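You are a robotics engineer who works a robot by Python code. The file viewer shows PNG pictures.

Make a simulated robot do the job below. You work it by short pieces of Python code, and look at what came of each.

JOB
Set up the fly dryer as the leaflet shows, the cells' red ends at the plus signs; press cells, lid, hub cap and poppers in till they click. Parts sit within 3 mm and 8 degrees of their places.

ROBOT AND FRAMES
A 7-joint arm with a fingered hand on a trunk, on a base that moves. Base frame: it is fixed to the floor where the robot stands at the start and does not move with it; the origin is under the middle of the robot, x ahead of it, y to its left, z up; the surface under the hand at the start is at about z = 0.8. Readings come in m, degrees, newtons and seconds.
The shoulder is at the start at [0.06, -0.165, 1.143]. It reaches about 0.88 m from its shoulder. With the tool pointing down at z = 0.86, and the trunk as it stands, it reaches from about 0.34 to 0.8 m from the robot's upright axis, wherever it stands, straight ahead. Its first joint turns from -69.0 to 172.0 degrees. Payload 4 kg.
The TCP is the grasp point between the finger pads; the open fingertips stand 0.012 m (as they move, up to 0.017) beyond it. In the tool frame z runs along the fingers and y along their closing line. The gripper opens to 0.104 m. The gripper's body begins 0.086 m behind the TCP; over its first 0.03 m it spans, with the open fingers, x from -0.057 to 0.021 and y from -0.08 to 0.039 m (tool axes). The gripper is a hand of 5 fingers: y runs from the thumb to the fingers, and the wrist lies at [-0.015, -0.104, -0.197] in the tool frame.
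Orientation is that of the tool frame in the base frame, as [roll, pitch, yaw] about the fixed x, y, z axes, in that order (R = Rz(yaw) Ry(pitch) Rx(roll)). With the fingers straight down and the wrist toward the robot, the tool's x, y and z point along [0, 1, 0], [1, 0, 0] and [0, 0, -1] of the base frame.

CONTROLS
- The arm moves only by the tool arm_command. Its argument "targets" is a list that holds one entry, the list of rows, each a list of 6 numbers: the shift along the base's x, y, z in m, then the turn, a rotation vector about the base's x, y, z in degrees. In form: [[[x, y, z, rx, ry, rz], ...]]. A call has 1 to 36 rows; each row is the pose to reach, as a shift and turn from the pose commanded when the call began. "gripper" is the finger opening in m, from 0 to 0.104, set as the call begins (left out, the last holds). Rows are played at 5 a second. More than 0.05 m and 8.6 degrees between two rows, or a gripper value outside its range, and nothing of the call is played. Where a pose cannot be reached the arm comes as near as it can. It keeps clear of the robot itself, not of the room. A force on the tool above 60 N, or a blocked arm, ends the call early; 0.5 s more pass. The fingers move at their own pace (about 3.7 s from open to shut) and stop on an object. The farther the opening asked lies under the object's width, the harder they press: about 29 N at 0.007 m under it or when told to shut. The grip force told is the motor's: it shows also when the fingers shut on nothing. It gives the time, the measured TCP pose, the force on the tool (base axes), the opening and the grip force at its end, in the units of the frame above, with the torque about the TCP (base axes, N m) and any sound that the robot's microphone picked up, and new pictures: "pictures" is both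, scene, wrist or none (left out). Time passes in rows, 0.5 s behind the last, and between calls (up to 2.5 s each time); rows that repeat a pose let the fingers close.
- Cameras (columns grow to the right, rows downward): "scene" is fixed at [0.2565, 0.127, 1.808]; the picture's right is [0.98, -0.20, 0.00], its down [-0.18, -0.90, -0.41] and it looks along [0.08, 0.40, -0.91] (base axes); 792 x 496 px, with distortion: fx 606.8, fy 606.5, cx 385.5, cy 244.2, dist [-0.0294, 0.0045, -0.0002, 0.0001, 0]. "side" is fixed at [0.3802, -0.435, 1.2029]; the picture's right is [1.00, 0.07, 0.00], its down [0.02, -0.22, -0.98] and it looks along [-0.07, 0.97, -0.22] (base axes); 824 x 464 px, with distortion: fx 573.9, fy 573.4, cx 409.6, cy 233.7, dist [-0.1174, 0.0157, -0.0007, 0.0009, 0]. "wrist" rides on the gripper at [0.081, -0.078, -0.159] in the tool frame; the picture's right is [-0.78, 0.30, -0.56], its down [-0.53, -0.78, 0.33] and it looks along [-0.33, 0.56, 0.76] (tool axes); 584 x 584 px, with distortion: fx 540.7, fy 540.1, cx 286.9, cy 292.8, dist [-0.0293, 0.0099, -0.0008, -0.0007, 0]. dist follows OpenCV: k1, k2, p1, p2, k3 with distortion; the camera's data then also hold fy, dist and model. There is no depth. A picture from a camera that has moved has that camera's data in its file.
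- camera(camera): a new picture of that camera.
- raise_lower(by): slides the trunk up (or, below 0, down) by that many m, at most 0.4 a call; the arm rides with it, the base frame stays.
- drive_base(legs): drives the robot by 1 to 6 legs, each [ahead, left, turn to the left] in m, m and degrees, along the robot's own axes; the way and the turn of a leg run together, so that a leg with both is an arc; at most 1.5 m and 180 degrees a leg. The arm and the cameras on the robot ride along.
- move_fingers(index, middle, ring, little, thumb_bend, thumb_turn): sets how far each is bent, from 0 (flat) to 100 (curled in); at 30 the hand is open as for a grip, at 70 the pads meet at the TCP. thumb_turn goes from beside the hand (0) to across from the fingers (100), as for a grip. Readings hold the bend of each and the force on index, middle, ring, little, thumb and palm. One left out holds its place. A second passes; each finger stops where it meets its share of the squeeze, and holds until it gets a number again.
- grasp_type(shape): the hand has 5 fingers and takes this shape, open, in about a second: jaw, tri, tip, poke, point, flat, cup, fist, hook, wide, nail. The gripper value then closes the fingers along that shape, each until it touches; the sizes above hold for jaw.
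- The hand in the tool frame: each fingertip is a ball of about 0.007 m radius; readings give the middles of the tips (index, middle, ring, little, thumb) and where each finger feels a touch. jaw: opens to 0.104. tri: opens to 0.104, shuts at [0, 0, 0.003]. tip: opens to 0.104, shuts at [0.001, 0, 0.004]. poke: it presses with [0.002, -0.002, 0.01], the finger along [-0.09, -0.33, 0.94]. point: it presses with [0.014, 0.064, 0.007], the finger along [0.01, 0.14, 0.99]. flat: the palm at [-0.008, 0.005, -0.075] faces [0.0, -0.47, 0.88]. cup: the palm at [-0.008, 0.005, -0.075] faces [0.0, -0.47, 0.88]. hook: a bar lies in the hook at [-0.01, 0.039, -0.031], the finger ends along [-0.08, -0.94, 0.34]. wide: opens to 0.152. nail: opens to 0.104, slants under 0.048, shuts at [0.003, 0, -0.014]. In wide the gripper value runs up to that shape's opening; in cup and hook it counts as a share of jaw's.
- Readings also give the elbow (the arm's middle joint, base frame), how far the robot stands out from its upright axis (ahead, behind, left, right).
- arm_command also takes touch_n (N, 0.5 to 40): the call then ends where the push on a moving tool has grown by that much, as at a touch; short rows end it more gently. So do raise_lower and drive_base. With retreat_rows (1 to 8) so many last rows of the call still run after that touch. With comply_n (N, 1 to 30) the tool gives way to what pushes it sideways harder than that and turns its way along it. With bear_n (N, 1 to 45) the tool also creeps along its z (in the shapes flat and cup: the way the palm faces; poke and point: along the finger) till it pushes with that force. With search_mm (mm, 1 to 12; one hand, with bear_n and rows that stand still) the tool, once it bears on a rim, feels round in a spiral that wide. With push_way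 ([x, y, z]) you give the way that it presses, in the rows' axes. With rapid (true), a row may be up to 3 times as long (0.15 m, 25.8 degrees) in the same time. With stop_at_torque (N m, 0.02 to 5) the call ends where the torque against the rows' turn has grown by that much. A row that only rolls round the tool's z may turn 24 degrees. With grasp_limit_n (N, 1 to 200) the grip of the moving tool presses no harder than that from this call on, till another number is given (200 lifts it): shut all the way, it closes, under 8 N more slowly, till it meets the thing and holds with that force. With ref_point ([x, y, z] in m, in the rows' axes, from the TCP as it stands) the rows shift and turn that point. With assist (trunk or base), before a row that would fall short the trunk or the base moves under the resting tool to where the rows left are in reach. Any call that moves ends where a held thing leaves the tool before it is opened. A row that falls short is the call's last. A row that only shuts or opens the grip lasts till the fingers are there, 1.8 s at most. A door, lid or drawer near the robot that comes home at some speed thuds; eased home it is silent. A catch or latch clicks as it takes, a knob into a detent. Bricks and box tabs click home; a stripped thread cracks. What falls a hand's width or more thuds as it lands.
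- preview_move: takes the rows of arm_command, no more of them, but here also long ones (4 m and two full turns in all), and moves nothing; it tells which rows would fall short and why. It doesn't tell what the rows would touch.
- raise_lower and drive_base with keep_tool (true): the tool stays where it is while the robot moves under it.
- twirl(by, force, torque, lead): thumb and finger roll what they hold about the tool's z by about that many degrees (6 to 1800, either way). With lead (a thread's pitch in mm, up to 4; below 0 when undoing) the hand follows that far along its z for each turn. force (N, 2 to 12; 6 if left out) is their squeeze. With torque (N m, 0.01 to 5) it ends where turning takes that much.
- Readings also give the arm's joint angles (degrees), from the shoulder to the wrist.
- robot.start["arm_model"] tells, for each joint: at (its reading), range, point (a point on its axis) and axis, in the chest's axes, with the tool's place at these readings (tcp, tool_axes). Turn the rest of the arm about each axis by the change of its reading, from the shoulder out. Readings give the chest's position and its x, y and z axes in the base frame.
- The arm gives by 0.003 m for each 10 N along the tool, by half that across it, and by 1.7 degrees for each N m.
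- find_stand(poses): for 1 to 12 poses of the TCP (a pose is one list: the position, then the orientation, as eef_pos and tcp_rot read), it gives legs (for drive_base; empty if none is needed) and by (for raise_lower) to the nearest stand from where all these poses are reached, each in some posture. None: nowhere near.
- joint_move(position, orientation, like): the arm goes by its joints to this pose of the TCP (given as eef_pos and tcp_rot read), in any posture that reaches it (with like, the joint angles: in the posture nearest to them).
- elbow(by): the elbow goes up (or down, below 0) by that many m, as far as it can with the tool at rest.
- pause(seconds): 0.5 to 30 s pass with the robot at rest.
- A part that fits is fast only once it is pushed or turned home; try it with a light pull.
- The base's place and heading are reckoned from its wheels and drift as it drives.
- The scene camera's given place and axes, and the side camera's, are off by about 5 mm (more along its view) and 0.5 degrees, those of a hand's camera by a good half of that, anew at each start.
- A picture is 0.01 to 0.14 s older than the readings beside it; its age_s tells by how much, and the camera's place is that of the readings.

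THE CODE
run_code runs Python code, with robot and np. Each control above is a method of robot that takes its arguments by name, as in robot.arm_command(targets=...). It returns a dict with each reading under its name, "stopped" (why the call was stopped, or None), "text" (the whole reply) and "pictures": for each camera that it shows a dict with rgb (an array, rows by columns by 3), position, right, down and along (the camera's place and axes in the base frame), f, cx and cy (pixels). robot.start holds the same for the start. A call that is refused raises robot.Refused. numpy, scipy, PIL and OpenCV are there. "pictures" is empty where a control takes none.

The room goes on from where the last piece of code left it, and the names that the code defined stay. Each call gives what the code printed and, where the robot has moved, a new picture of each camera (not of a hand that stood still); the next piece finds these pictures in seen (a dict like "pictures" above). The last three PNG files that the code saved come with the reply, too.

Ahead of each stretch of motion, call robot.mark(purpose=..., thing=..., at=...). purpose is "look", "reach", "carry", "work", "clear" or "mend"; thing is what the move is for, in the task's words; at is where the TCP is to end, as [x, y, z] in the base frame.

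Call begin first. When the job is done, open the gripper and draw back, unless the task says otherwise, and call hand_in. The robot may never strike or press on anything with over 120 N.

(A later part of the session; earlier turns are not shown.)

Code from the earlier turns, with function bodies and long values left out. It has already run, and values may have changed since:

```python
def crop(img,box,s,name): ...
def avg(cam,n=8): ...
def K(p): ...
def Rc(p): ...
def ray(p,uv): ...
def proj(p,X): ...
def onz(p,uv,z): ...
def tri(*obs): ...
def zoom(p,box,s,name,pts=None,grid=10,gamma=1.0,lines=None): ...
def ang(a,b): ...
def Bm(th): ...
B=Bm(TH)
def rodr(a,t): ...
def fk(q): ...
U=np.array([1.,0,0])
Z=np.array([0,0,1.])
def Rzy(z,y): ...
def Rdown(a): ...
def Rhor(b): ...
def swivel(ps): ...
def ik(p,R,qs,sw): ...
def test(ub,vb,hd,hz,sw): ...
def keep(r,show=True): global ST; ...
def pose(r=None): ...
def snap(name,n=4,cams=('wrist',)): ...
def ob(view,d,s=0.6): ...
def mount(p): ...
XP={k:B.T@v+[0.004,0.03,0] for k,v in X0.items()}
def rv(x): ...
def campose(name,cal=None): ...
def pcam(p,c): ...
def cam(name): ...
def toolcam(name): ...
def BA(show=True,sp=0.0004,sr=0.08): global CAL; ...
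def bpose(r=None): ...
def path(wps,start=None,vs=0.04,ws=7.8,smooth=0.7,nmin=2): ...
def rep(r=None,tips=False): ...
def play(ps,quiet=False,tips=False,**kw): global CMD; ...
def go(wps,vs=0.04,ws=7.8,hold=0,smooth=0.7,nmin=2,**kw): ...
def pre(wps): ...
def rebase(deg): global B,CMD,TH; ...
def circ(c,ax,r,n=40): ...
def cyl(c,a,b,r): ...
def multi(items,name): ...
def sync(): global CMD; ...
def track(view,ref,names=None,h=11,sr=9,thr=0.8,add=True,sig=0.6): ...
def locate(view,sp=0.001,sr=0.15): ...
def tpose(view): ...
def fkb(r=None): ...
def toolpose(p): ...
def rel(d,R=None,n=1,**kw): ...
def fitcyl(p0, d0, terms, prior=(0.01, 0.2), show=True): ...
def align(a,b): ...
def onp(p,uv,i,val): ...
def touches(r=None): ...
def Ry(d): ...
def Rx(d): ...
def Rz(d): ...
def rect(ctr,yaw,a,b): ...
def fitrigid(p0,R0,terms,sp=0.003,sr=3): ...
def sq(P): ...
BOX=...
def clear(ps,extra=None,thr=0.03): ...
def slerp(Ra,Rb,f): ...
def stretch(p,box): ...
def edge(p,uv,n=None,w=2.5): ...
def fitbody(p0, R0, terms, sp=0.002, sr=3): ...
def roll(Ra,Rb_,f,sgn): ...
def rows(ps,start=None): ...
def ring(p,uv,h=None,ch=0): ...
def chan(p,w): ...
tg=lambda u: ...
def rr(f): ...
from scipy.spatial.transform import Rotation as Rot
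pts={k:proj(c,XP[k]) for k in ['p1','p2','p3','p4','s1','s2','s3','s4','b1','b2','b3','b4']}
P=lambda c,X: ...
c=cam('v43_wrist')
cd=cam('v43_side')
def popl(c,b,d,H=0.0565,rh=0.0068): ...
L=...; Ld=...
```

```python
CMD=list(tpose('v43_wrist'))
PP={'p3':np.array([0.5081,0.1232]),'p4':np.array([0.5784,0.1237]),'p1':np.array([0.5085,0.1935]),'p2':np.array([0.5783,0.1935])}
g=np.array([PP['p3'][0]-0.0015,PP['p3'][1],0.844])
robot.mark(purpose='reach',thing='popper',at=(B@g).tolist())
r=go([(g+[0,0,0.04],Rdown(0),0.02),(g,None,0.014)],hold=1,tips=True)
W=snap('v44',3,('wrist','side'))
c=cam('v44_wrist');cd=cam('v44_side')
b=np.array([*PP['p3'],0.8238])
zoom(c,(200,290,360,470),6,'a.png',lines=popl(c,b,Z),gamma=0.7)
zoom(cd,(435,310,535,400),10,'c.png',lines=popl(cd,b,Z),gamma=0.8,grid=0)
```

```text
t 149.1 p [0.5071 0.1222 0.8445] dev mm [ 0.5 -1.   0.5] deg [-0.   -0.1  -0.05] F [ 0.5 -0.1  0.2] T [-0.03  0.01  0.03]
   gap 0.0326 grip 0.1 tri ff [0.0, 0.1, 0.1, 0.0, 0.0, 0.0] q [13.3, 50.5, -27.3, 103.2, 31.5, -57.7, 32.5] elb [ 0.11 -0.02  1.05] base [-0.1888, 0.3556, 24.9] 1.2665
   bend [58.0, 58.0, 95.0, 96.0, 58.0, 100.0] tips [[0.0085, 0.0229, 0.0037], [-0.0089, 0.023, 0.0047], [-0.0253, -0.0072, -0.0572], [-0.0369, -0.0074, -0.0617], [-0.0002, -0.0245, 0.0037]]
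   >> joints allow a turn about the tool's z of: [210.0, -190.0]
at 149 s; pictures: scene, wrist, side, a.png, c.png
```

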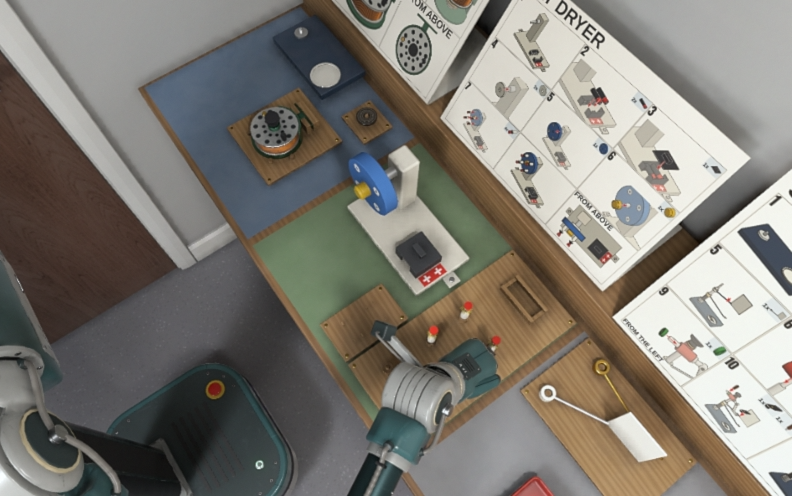

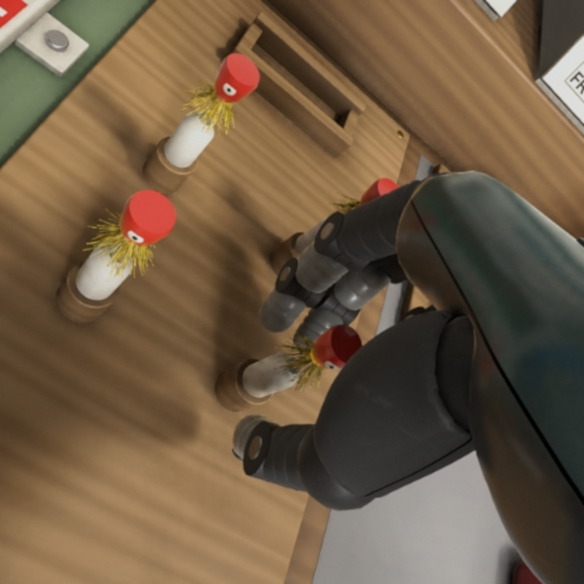

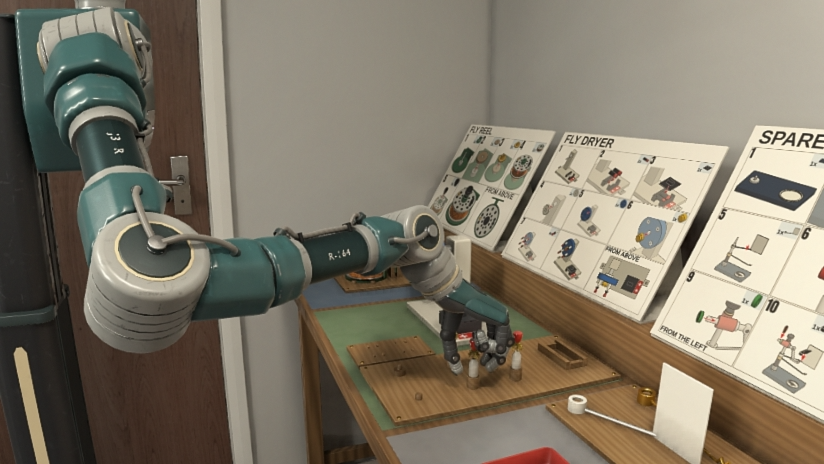

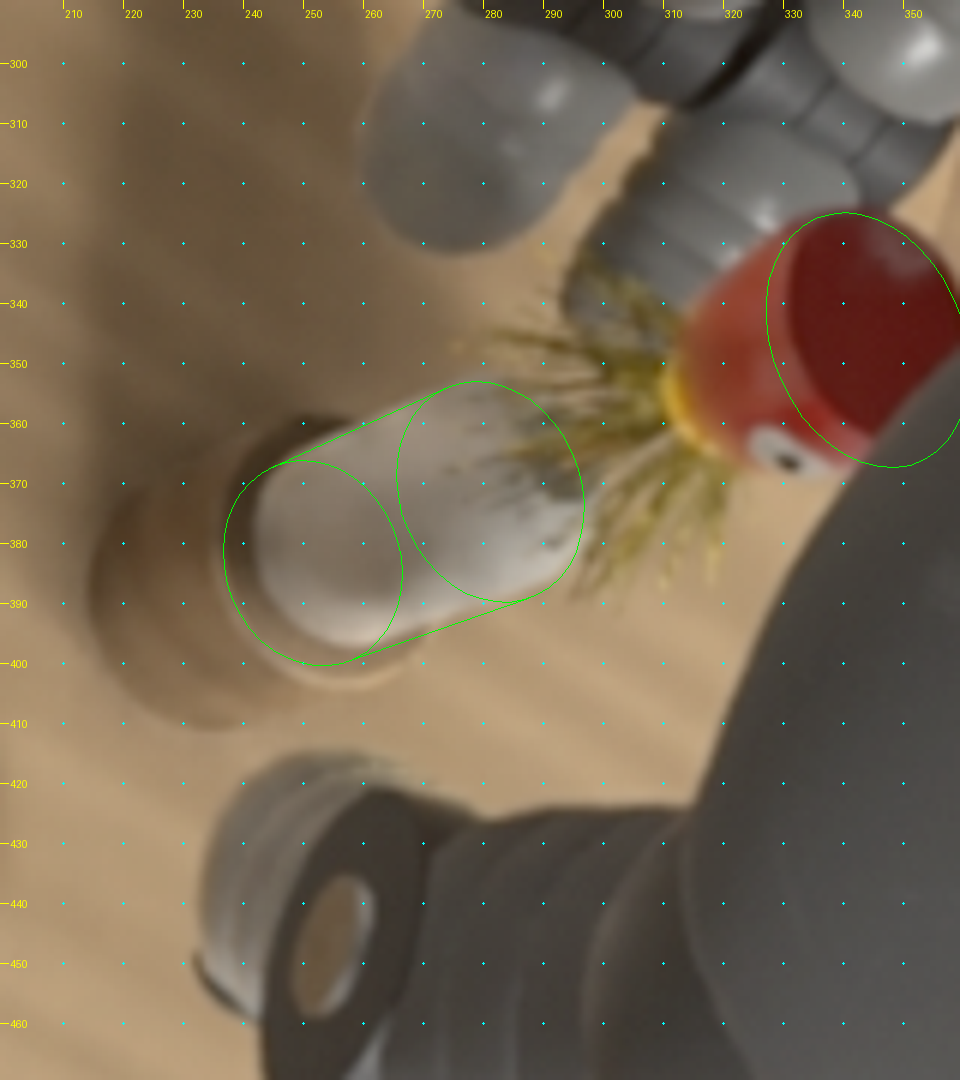

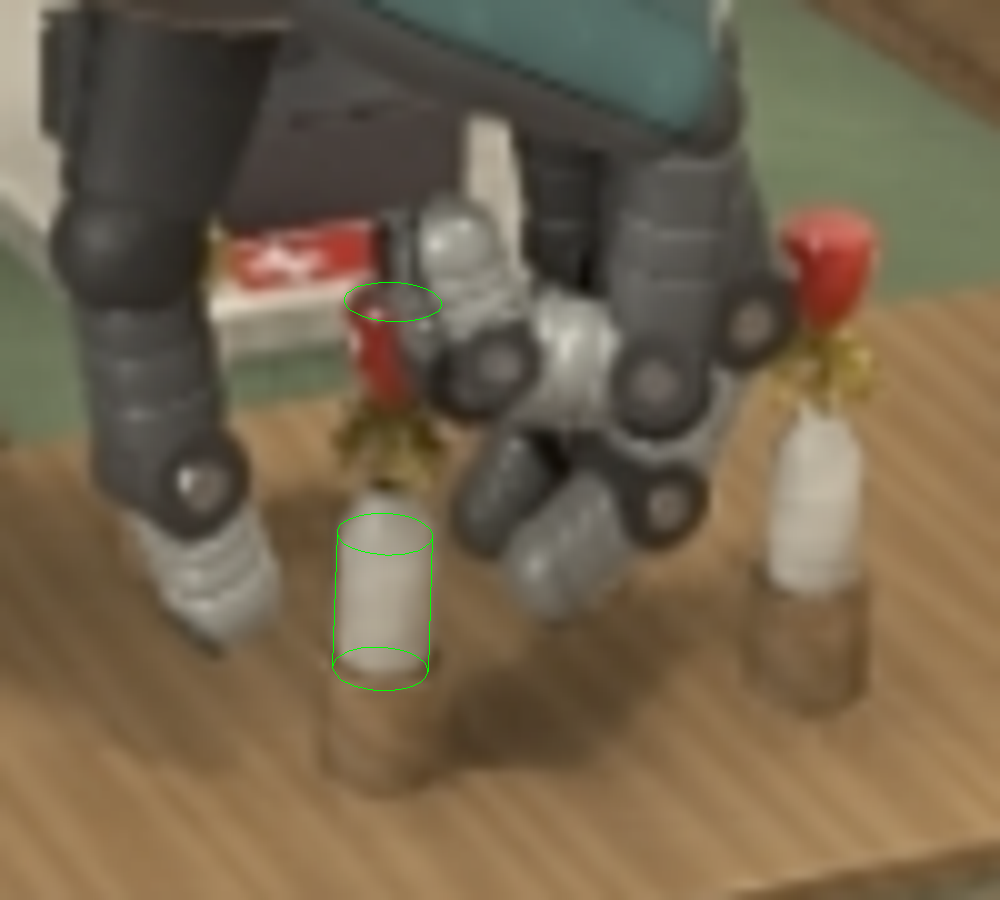

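```python
r=rel(np.zeros(3),n=2,gripper=0.0,grasp_limit_n=10,tips=True)
W=snap('v45',3,('wrist','side'))
c=cam('v45_wrist');cd=cam('v45_side')
zoom(c,(200,290,380,470),6,'a.png',lines=popl(c,b,Z),gamma=0.7)
zoom(cd,(435,310,535,400),10,'c.png',lines=popl(cd,b,Z),gamma=0.8,grid=0)
```

```text
t 151.2 p [0.507  0.1223 0.8447] dev mm [ 0.4 -0.9  0.7] deg [-0.   -0.1  -0.05] F [ 0.1 -0.5  0.5] T [ 0.01 -0.03  0.02]
   gap 0.0048 grip 7.2 tri ff [6.6, 3.1, 0.0, 0.0, 7.0, 0.0] q [13.2, 50.5, -27.3, 103.3, 31.5, -57.7, 32.5] elb [ 0.11 -0.02  1.05] base [-0.1888, 0.3556, 24.9] 1.2665
   bend [66.0, 72.0, 99.0, 100.0, 68.0, 100.0] tips [[0.0094, 0.0112, 0.0047], [-0.0095, 0.001, 0.0021], [-0.0247, -0.0066, -0.0609], [-0.0358, -0.0089, -0.0667], [0.0007, -0.0079, 0.0021]]
   >> mean force: [0.13, -0.04, 0.12]
   >> touch: [[0.0074, 0.0086, 0.0044], [-0.0042, 0.003, 0.0016], -, -, [0.0017, -0.0031, 0.0019]]
   >> joints allow a turn about the tool's z of: [210.0, -190.0]
at 151 s; pictures: scene, wrist, side, a.png, c.png
```

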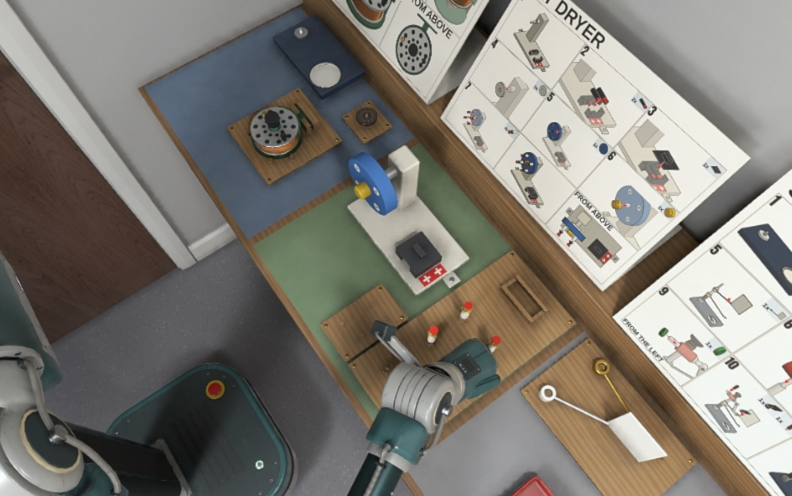

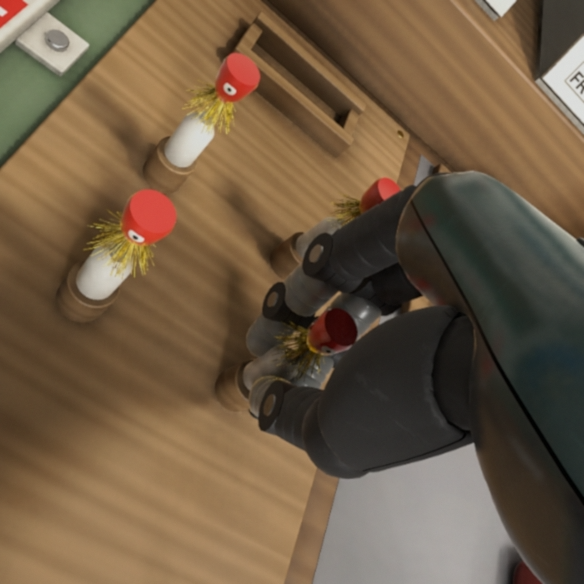

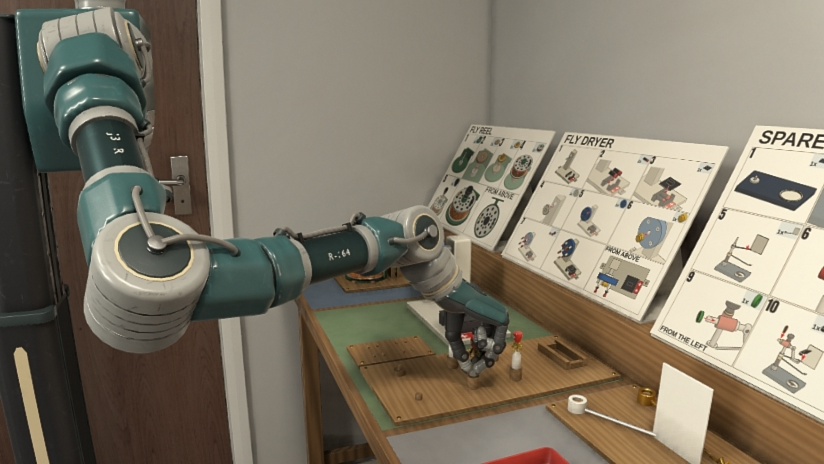

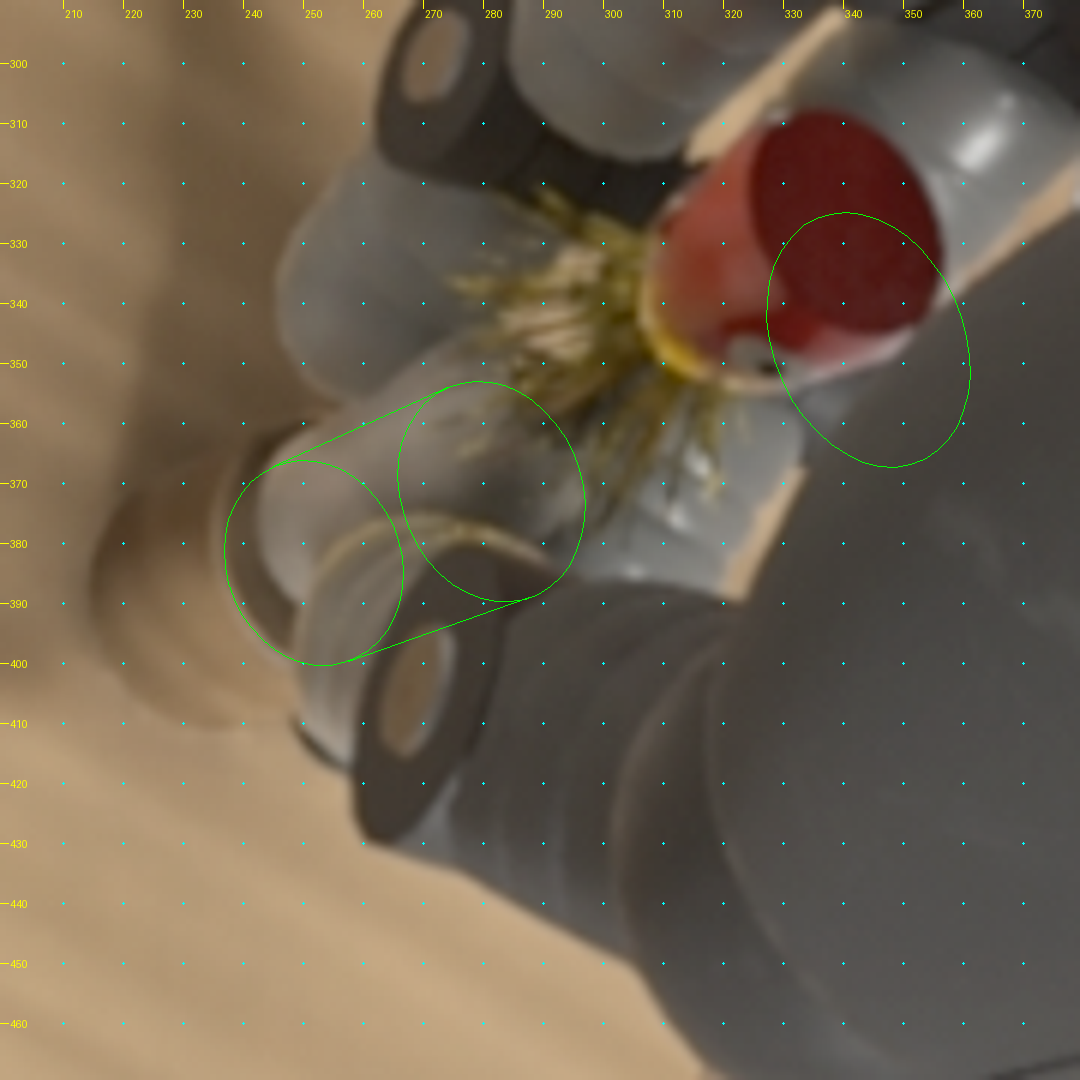

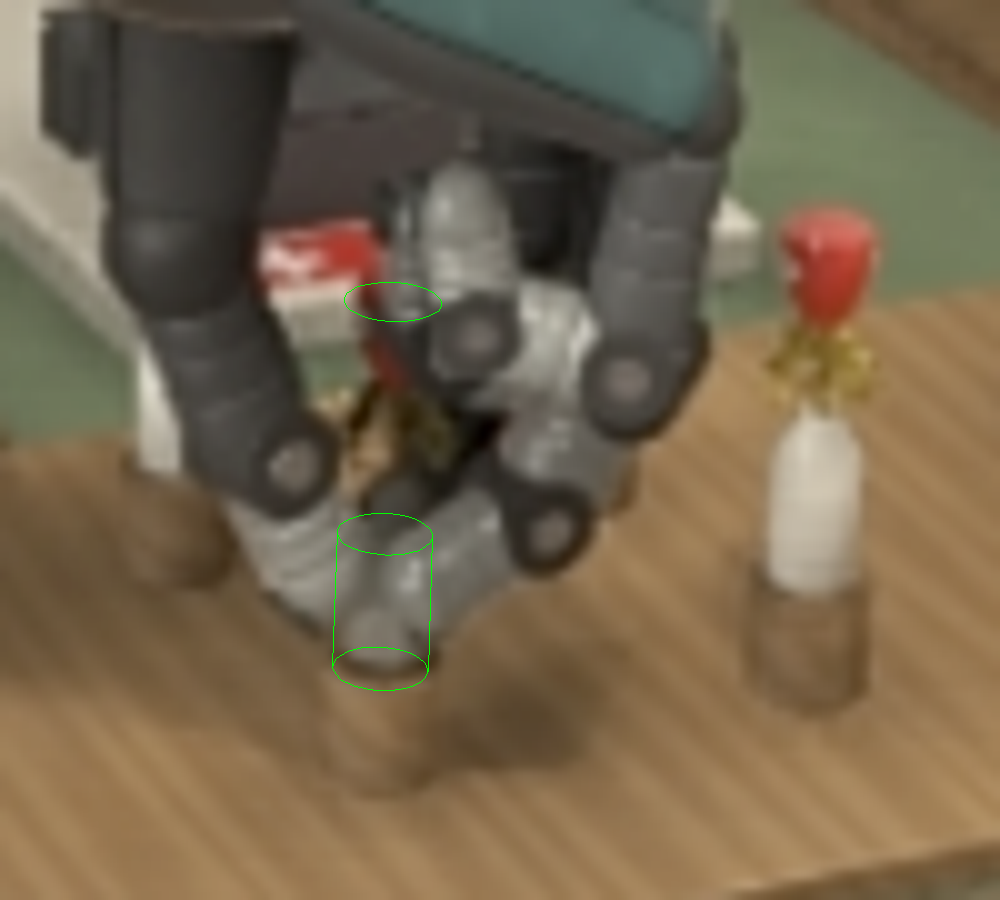

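```python
r=robot.camera(camera='wrist');print(r['text'])
W=snap('v46',4,('wrist','side'))
c=cam('v46_wrist');cd=cam('v46_side')
zoom(c,(200,290,380,470),6,'a.png',lines=popl(c,b,Z),gamma=0.7)
```

```text
taken
at 151 s; pictures: a.png
```

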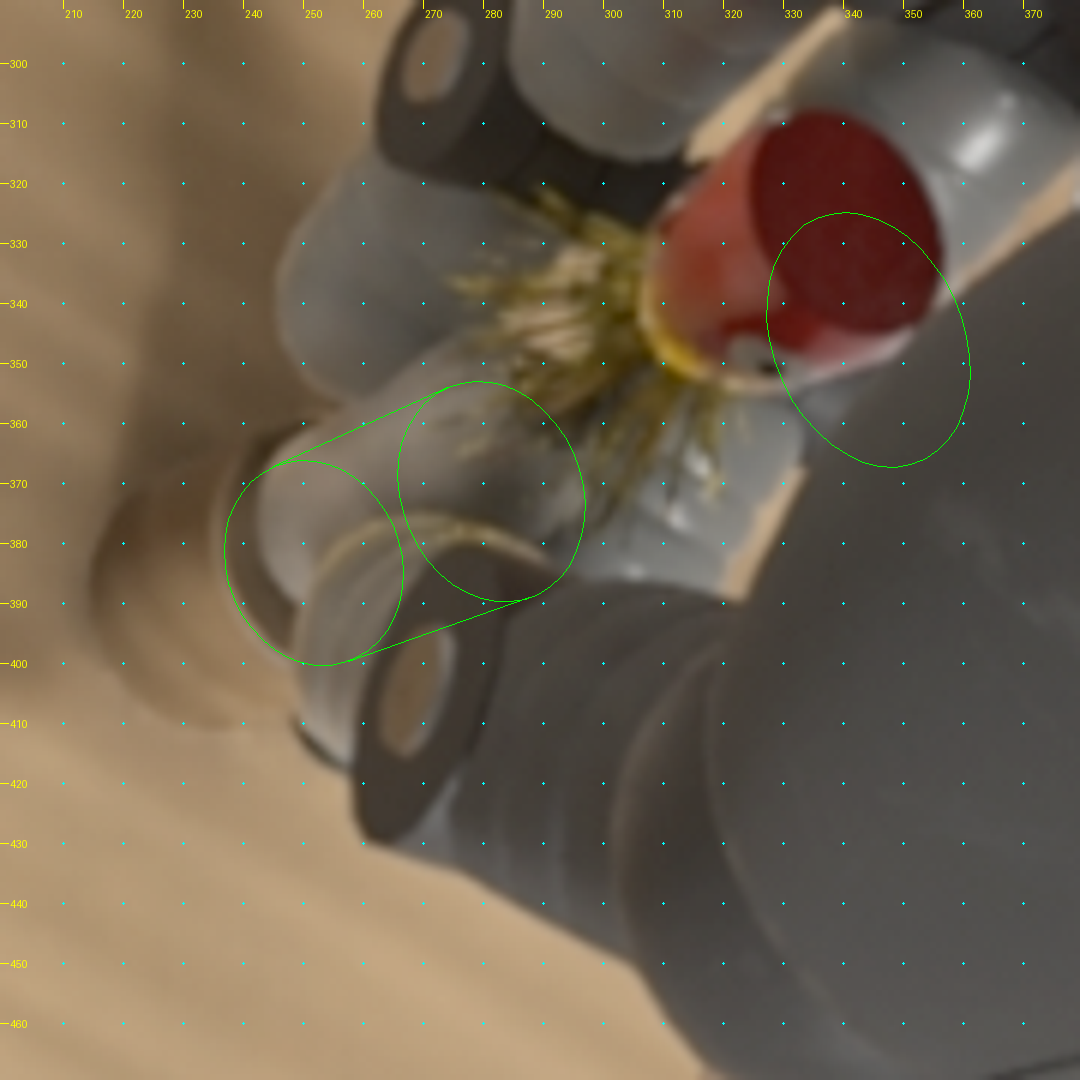

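```python
h=onz(c,(340.6,326.2),0.880);print(h)
d=h-np.array([0.5081,0.1232,0.818]);d/=np.linalg.norm(d);print(d,np.degrees(np.arccos(d[2])))
robot.mark(purpose='carry',thing='popper',at=(B@np.array([0.538,0.4166,0.9519])).tolist())
p0=CMD[0].copy()
r=go([(p0+d*0.016,None,0.005),(p0+d*0.016+Z*0.014,None,0.008)],tips=True)
W=snap('v47',4,('wrist','side'))
c=cam('v47_wrist');cd=cam('v47_side')
zoom(c,(180,290,380,450),6,'a.png',gamma=0.7)
zoom(cd,(435,300,535,400),10,'c.png',gamma=0.8,grid=10)
```

```text
[0.5137 0.1264 0.88  ]
[0.0901 0.0521 0.9946] 5.974540491404673
t 153.1 p [0.508  0.1233 0.8732] dev mm [-0.1 -0.7 -0.7] deg [-0.   -0.1  -0.05] F [ 0.2 -0.3  0.4] T [ 0.03  0.04 -0.02]
   gap 0.0038 grip 7.3 tri ff [7.2, 4.2, 0.0, 0.0, 4.3, 0.0] q [15.0, 52.0, -26.3, 106.3, 33.7, -61.6, 32.8] elb [ 0.11 -0.03  1.06] base [-0.1888, 0.3556, 24.9] 1.2665
   bend [66.0, 71.0, 100.0, 100.0, 68.0, 100.0] tips [[0.0098, 0.0123, 0.0037], [-0.0093, 0.0033, 0.0033], [-0.0254, -0.0047, -0.0655], [-0.0365, -0.0052, -0.0702], [-0.0003, -0.0085, 0.0022]]
   >> touch: [[0.0068, 0.0079, 0.0033], [-0.0039, 0.0041, 0.0031], -, -, [0.0006, -0.003, 0.0033]]
   >> joints allow a turn about the tool's z of: [80.0, -190.0]
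at 153 s; pictures: scene, wrist, side, a.png, c.png
```

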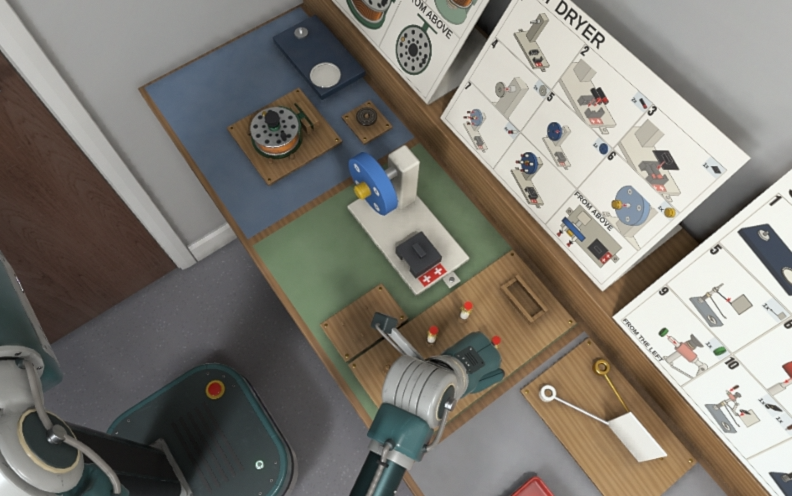

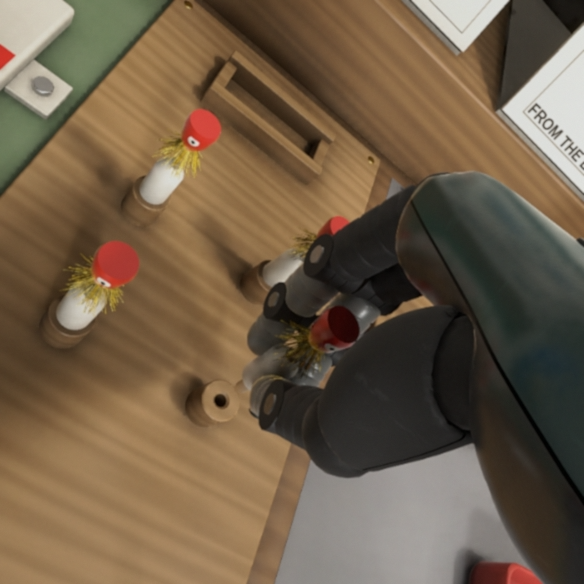

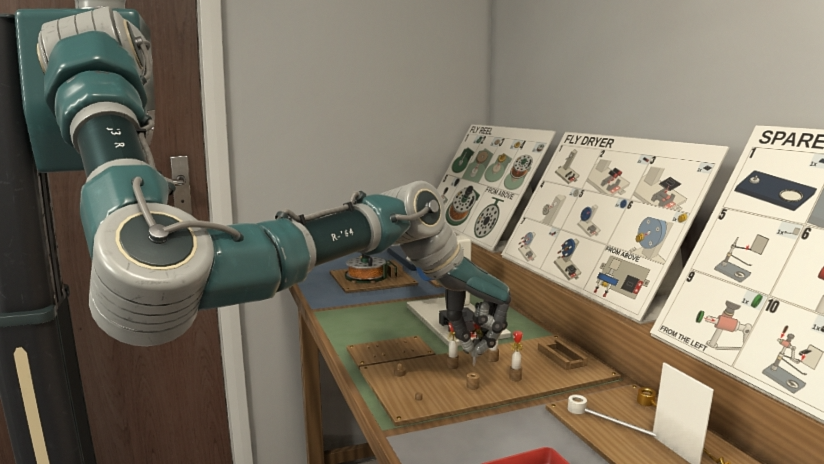

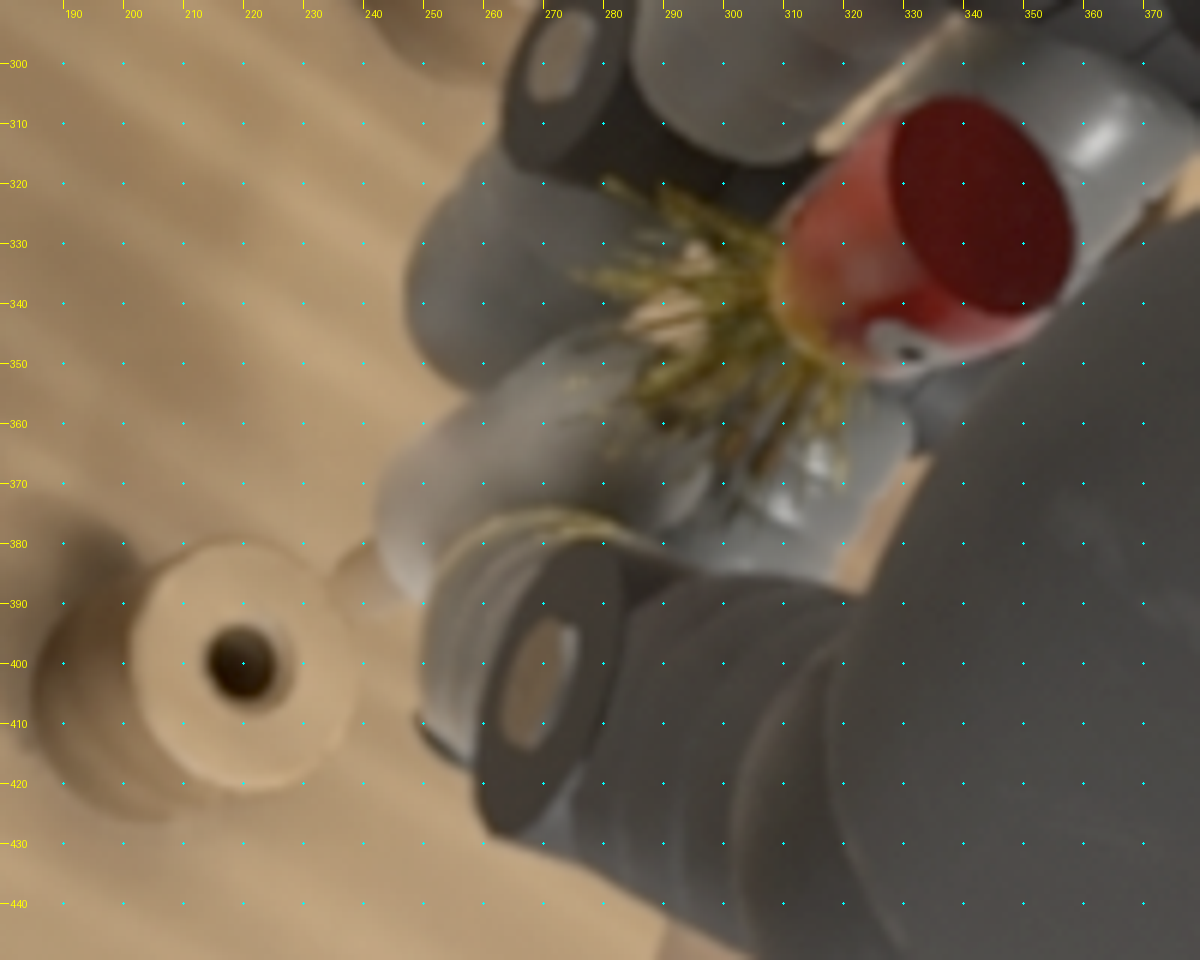

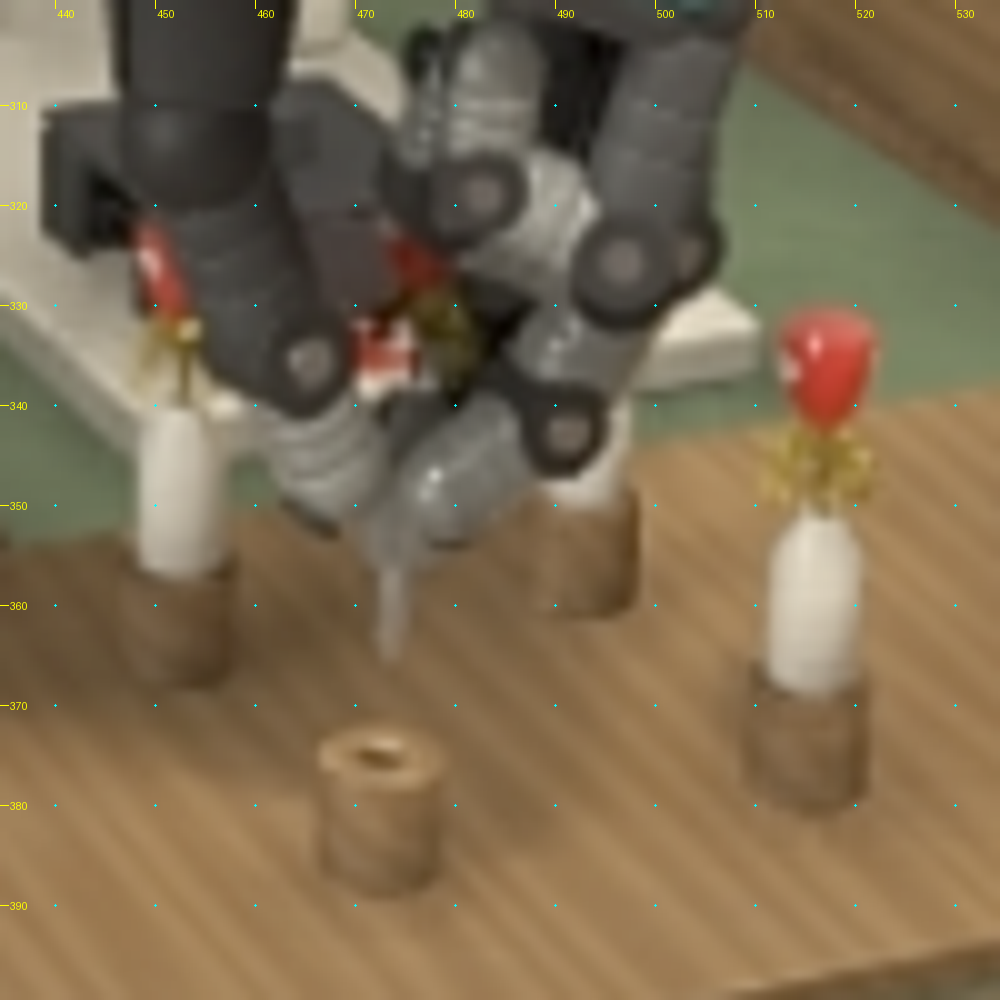

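```python
print(track('v47_wrist','v43_wrist',names=['b3'],h=7))
XP['sock3']=np.array([0.5081,0.1232,0.8243]);print(P(cam('v47_wrist'),XP['sock3']),P(cam('v47_wrist'),XP['tabR']))
locate('v47_wrist');c=cam('v47_wrist');print(P(c,XP['sock3']),P(cd,XP['sock3']))
pT,RT=tpose('v47_wrist');print(pT)
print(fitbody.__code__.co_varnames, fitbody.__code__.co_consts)
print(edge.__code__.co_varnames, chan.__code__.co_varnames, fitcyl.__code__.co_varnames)
import dis
zoom(c,(220,350,280,410),16,'a.png',gamma=0.8,grid=5)
zoom(cd,(460,345,490,385),24,'c.png',gamma=0.8,grid=5)
```

```text
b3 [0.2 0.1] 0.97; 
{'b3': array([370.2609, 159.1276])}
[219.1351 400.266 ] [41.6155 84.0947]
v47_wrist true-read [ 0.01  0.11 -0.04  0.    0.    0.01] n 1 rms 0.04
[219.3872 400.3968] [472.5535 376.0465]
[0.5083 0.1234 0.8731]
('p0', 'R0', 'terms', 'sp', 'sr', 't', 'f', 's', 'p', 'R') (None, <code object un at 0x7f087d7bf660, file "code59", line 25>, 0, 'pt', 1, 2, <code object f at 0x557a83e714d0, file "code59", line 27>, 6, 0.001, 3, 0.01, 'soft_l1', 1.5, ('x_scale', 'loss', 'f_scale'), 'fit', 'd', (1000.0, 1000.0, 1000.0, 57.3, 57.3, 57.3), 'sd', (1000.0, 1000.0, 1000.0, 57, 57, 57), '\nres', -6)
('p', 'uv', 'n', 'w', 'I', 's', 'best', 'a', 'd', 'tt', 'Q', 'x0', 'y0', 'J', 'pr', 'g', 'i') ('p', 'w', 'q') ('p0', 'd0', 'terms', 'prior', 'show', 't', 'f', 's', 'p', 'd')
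at 153 s; pictures: a.png, c.png
```

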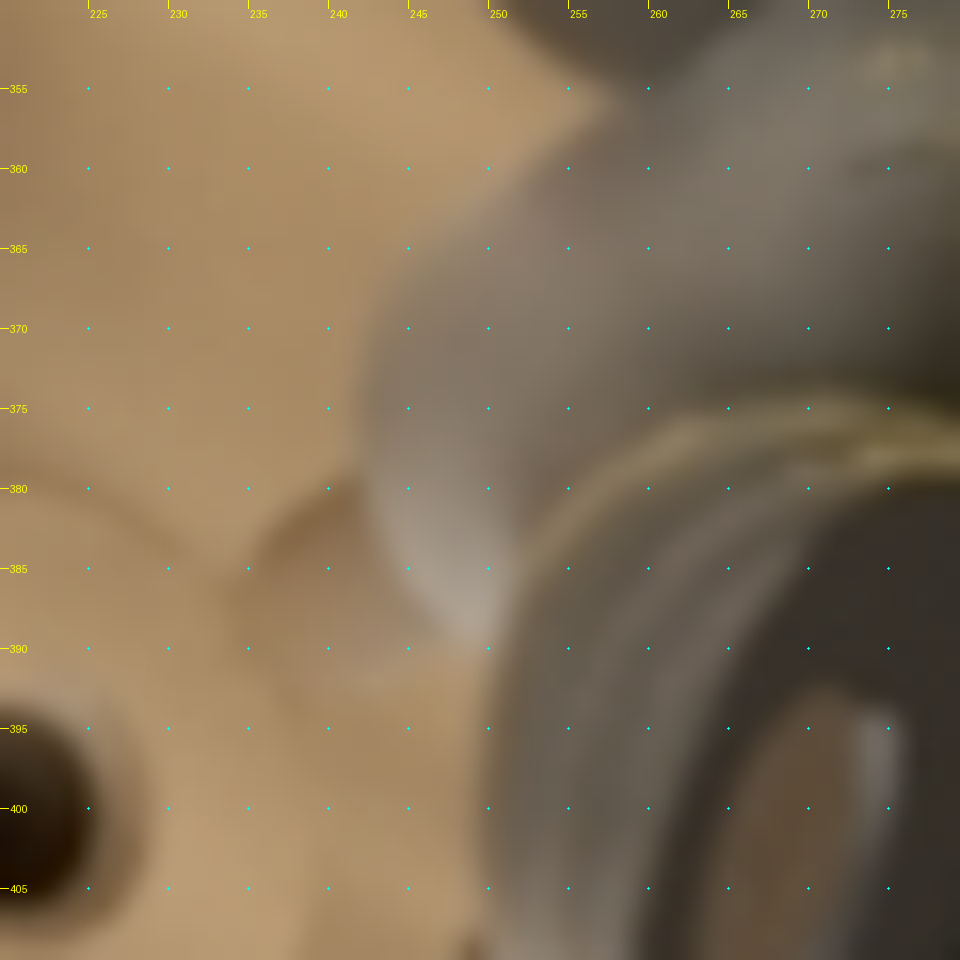

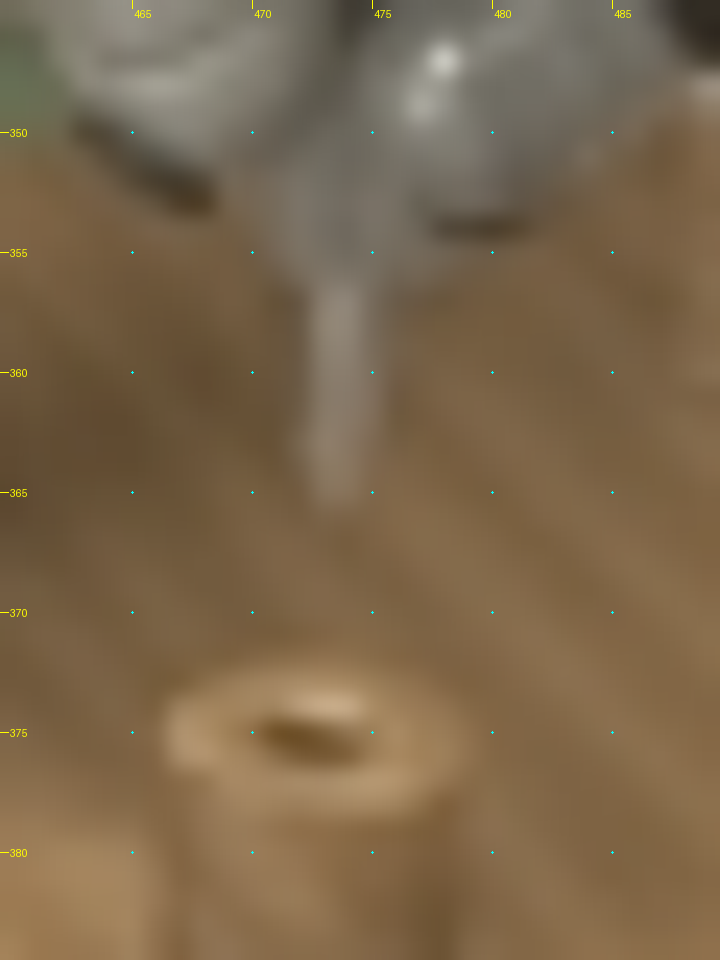

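```python
tip,e=tri((c,(237.3,388.3)),(cd,(473.5,365.6)));print(tip,e)
LP=0.070
def onsphere(c,uv,ctr,L,near=True):
    o,dd=ray(c,uv);dd=dd/np.linalg.norm(dd);m=o-ctr;bq=m@dd;disc=bq*bq-(m@m-L*L)
    return o+dd*(-bq-np.sqrt(disc)*(1 if near else -1))
for L in (0.069,0.070,0.071):
    h=onsphere(c,(343.0,323.6),tip,L);d=(tip-h)/L;print(L,h,RT.T@(h-pT),RT.T@d,np.degrees(np.arccos(-d[2])))
print('tip in tool',RT.T@(tip-pT))
# before the grip: head z in tool -0.0357
```

```text
[0.5098 0.1241 0.8401] [0.3, 0.3]
0.069 [0.5166 0.1268 0.9087] [ 0.0034  0.0084 -0.0355] [-0.0385 -0.1007  0.9942] 6.1188127055484
0.07 [0.5159 0.1274 0.9097] [ 0.0041  0.0076 -0.0366] [-0.0472 -0.088   0.995 ] 5.660157364760878
0.071 [0.5151 0.128  0.9108] [ 0.0047  0.0068 -0.0376] [-0.0555 -0.0758  0.9956] 5.322779823247243
tip in tool [0.0008 0.0014 0.0331]
at 153 s; pictures: none, as the robot has not moved
```

```python
tipT=np.array([0.0008,0.0014,0.0331]);dT=np.array([-0.043,-0.094,0.9946]);dT/=np.linalg.norm(dT)
GG={'G2':np.array([0.5561,0.4166,0.9519]),'G4':np.array([0.5561,0.4166,0.8978]),'G1':np.array([0.5561,0.4708,0.9518]),'G3':np.array([0.5561,0.4709,0.8978])}
def goal(G,back,tipT,dT,b=90):
    R=Rhor(b)@align(dT,Z);return G-U*back-R@tipT,R
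pg,Rg=goal(GG['G2'],0.015,tipT,dT);print(pg,Rg@dT)
def r2(f): return roll(Rdown(0),Rhor(90),f,-1)
for f in (0.25,.5,.75): print(r2(f)[:,2],r2(f)[:,0])
BOX.pop('p3',None);BOX['s3']=[0.499,0.517,0.114,0.132,0.8,0.825]
POP=np.array([[*(tipT-dT*s),r_] for s,r_ in [(0.002,0.003),(0.01,0.003),(0.02,0.007),(0.03,0.007)]])
wA=[(np.array([0.500,0.128,0.915]),r2(0.03),0.02),(np.array([0.485,0.19,0.95]),r2(0.27)),(np.array([0.47,0.27,0.96]),r2(0.52))]
wB=[(np.array([0.465,0.35,0.96]),r2(0.77)),(pg-U*0.03,Rg),(pg,Rg,0.015)]
ps=path(wA+wB);clear(ps,POP)
print([round(np.degrees(np.linalg.norm(Rot.from_matrix(R@CMD[1].T).as_rotvec()))) for p,R in ps])
print(Rot.from_matrix(ps[-1][1]@CMD[1].T).as_rotvec(),Rot.from_matrix(ps[-6][1]@CMD[1].T).as_rotvec())
pre(wA+wB)
```

```text
[0.5083 0.4188 0.9564] [1. 0. 0.]
[ 0.2028 -0.4256 -0.8819] [-0.5337  0.7071 -0.4639]
[ 0.5647 -0.6018 -0.5647] [-0.7071  0.     -0.7071]
[ 0.8819 -0.4256 -0.2028] [-0.4639 -0.7071 -0.5337]
clearance (m,row,sphere): {'p4': (0.017, 0, 4), 's3': (0.023, 0, 21), 'cap2': (0.0168, 27, 21), 'shaft': (0.0244, 27, 21), 'wheel2': (0.0139, 27, 21)} rows 28
[1, 3, 8, 14, 22, 30, 38, 45, 53, 61, 69, 76, 84, 92, 99, 107, 115, 123, 130, 138, 146, 153, 161, 169, 175, 178, 178, 178]
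[-2.0937  0.0474  2.3008] [-1.9042 -0.0234  2.0661]
28 every row is in reach
fingertips at the last pose, as now bent (base frame): [[0.289, 0.586, 0.944], [0.281, 0.604, 0.952], [0.213, 0.593, 0.968], [0.204, 0.602, 0.968], [0.285, 0.596, 0.965]]
at 153 s; pictures: scene, wrist, side
```

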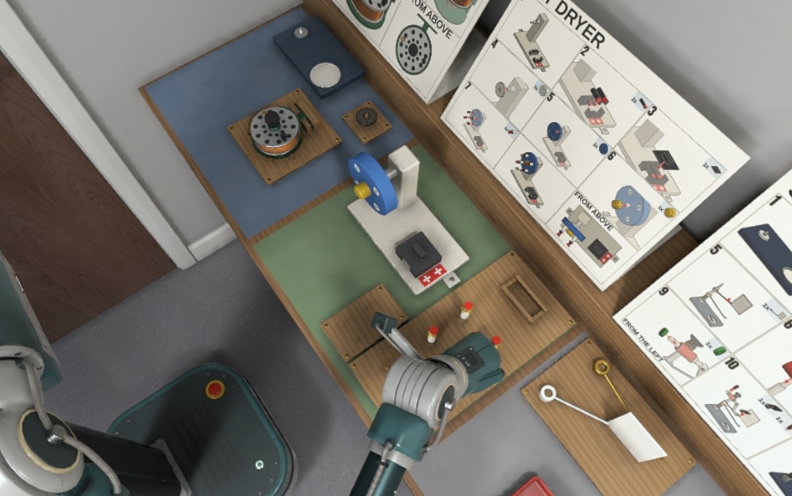

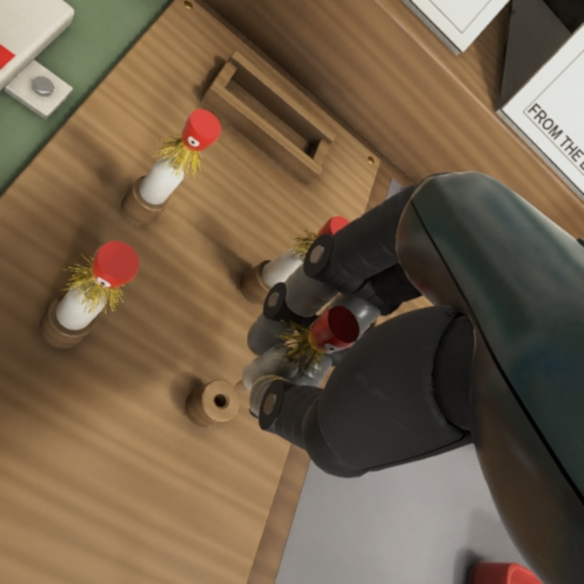

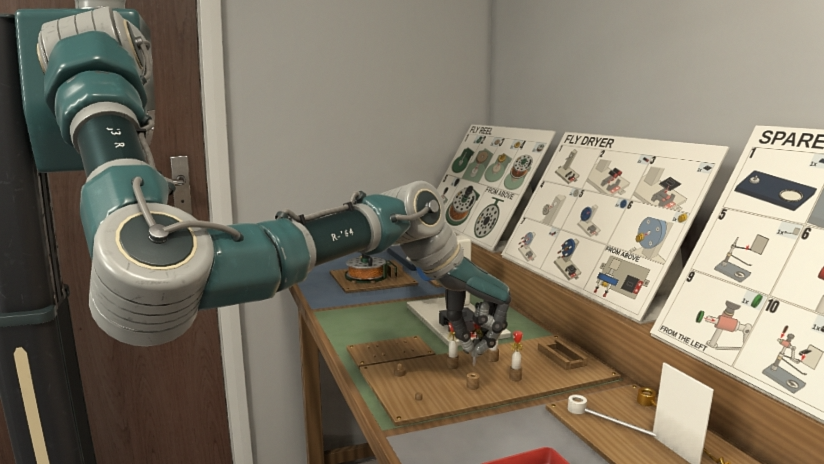

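```python
CMD=list(tpose('v47_wrist'))
robot.mark(purpose='carry',thing='popper',at=(B@goal(GG['G2'],-0.014,tipT,dT)[0]).tolist())
r=go(wA+wB,hold=1,tips=True)
W=snap('v48',5,('wrist','side','scene'))
c=cam('v48_wrist');cd=cam('v48_side');cs=cam('v48_scene')
zoom(c,(180,290,380,450),6,'a.png',gamma=0.7)
zoom(cd,(375,210,455,270),14,'b.png',gamma=0.8,grid=5)
zoom(cs,(330,160,400,220),14,'c.png',gamma=0.8,grid=5)
```

```text
t 159.4 p [0.5085 0.419  0.9581] dev mm [0.1 0.2 1.7] deg [ 0.33  0.29 -0.09] F [ 0.2  0.  -0.2] T [-0.01  0.04 -0.02]
   gap 0.0041 grip 6.5 tri ff [7.4, 5.3, 0.0, 0.0, 4.0, 0.0] q [60.4, 22.3, -94.4, 113.8, 11.4, -92.2, -84.2] elb [0.32 0.12 1.11] base [-0.1888, 0.3556, 24.9] 1.2666
   bend [65.0, 71.0, 100.0, 100.0, 68.0, 100.0] tips [[0.0087, 0.0124, 0.0044], [-0.0086, 0.003, 0.0035], [-0.0254, -0.0047, -0.0655], [-0.0365, -0.0052, -0.0702], [0.0006, -0.0085, 0.0027]]
   >> touch: [[0.0066, 0.0087, 0.0039], [-0.0049, 0.0037, 0.0028], -, -, [0.0024, -0.0023, 0.003]]
   >> joints allow a turn about the tool's z of: [120.0, -90.0]
at 159 s; pictures: scene, wrist, side, a.png, b.png, c.png
```

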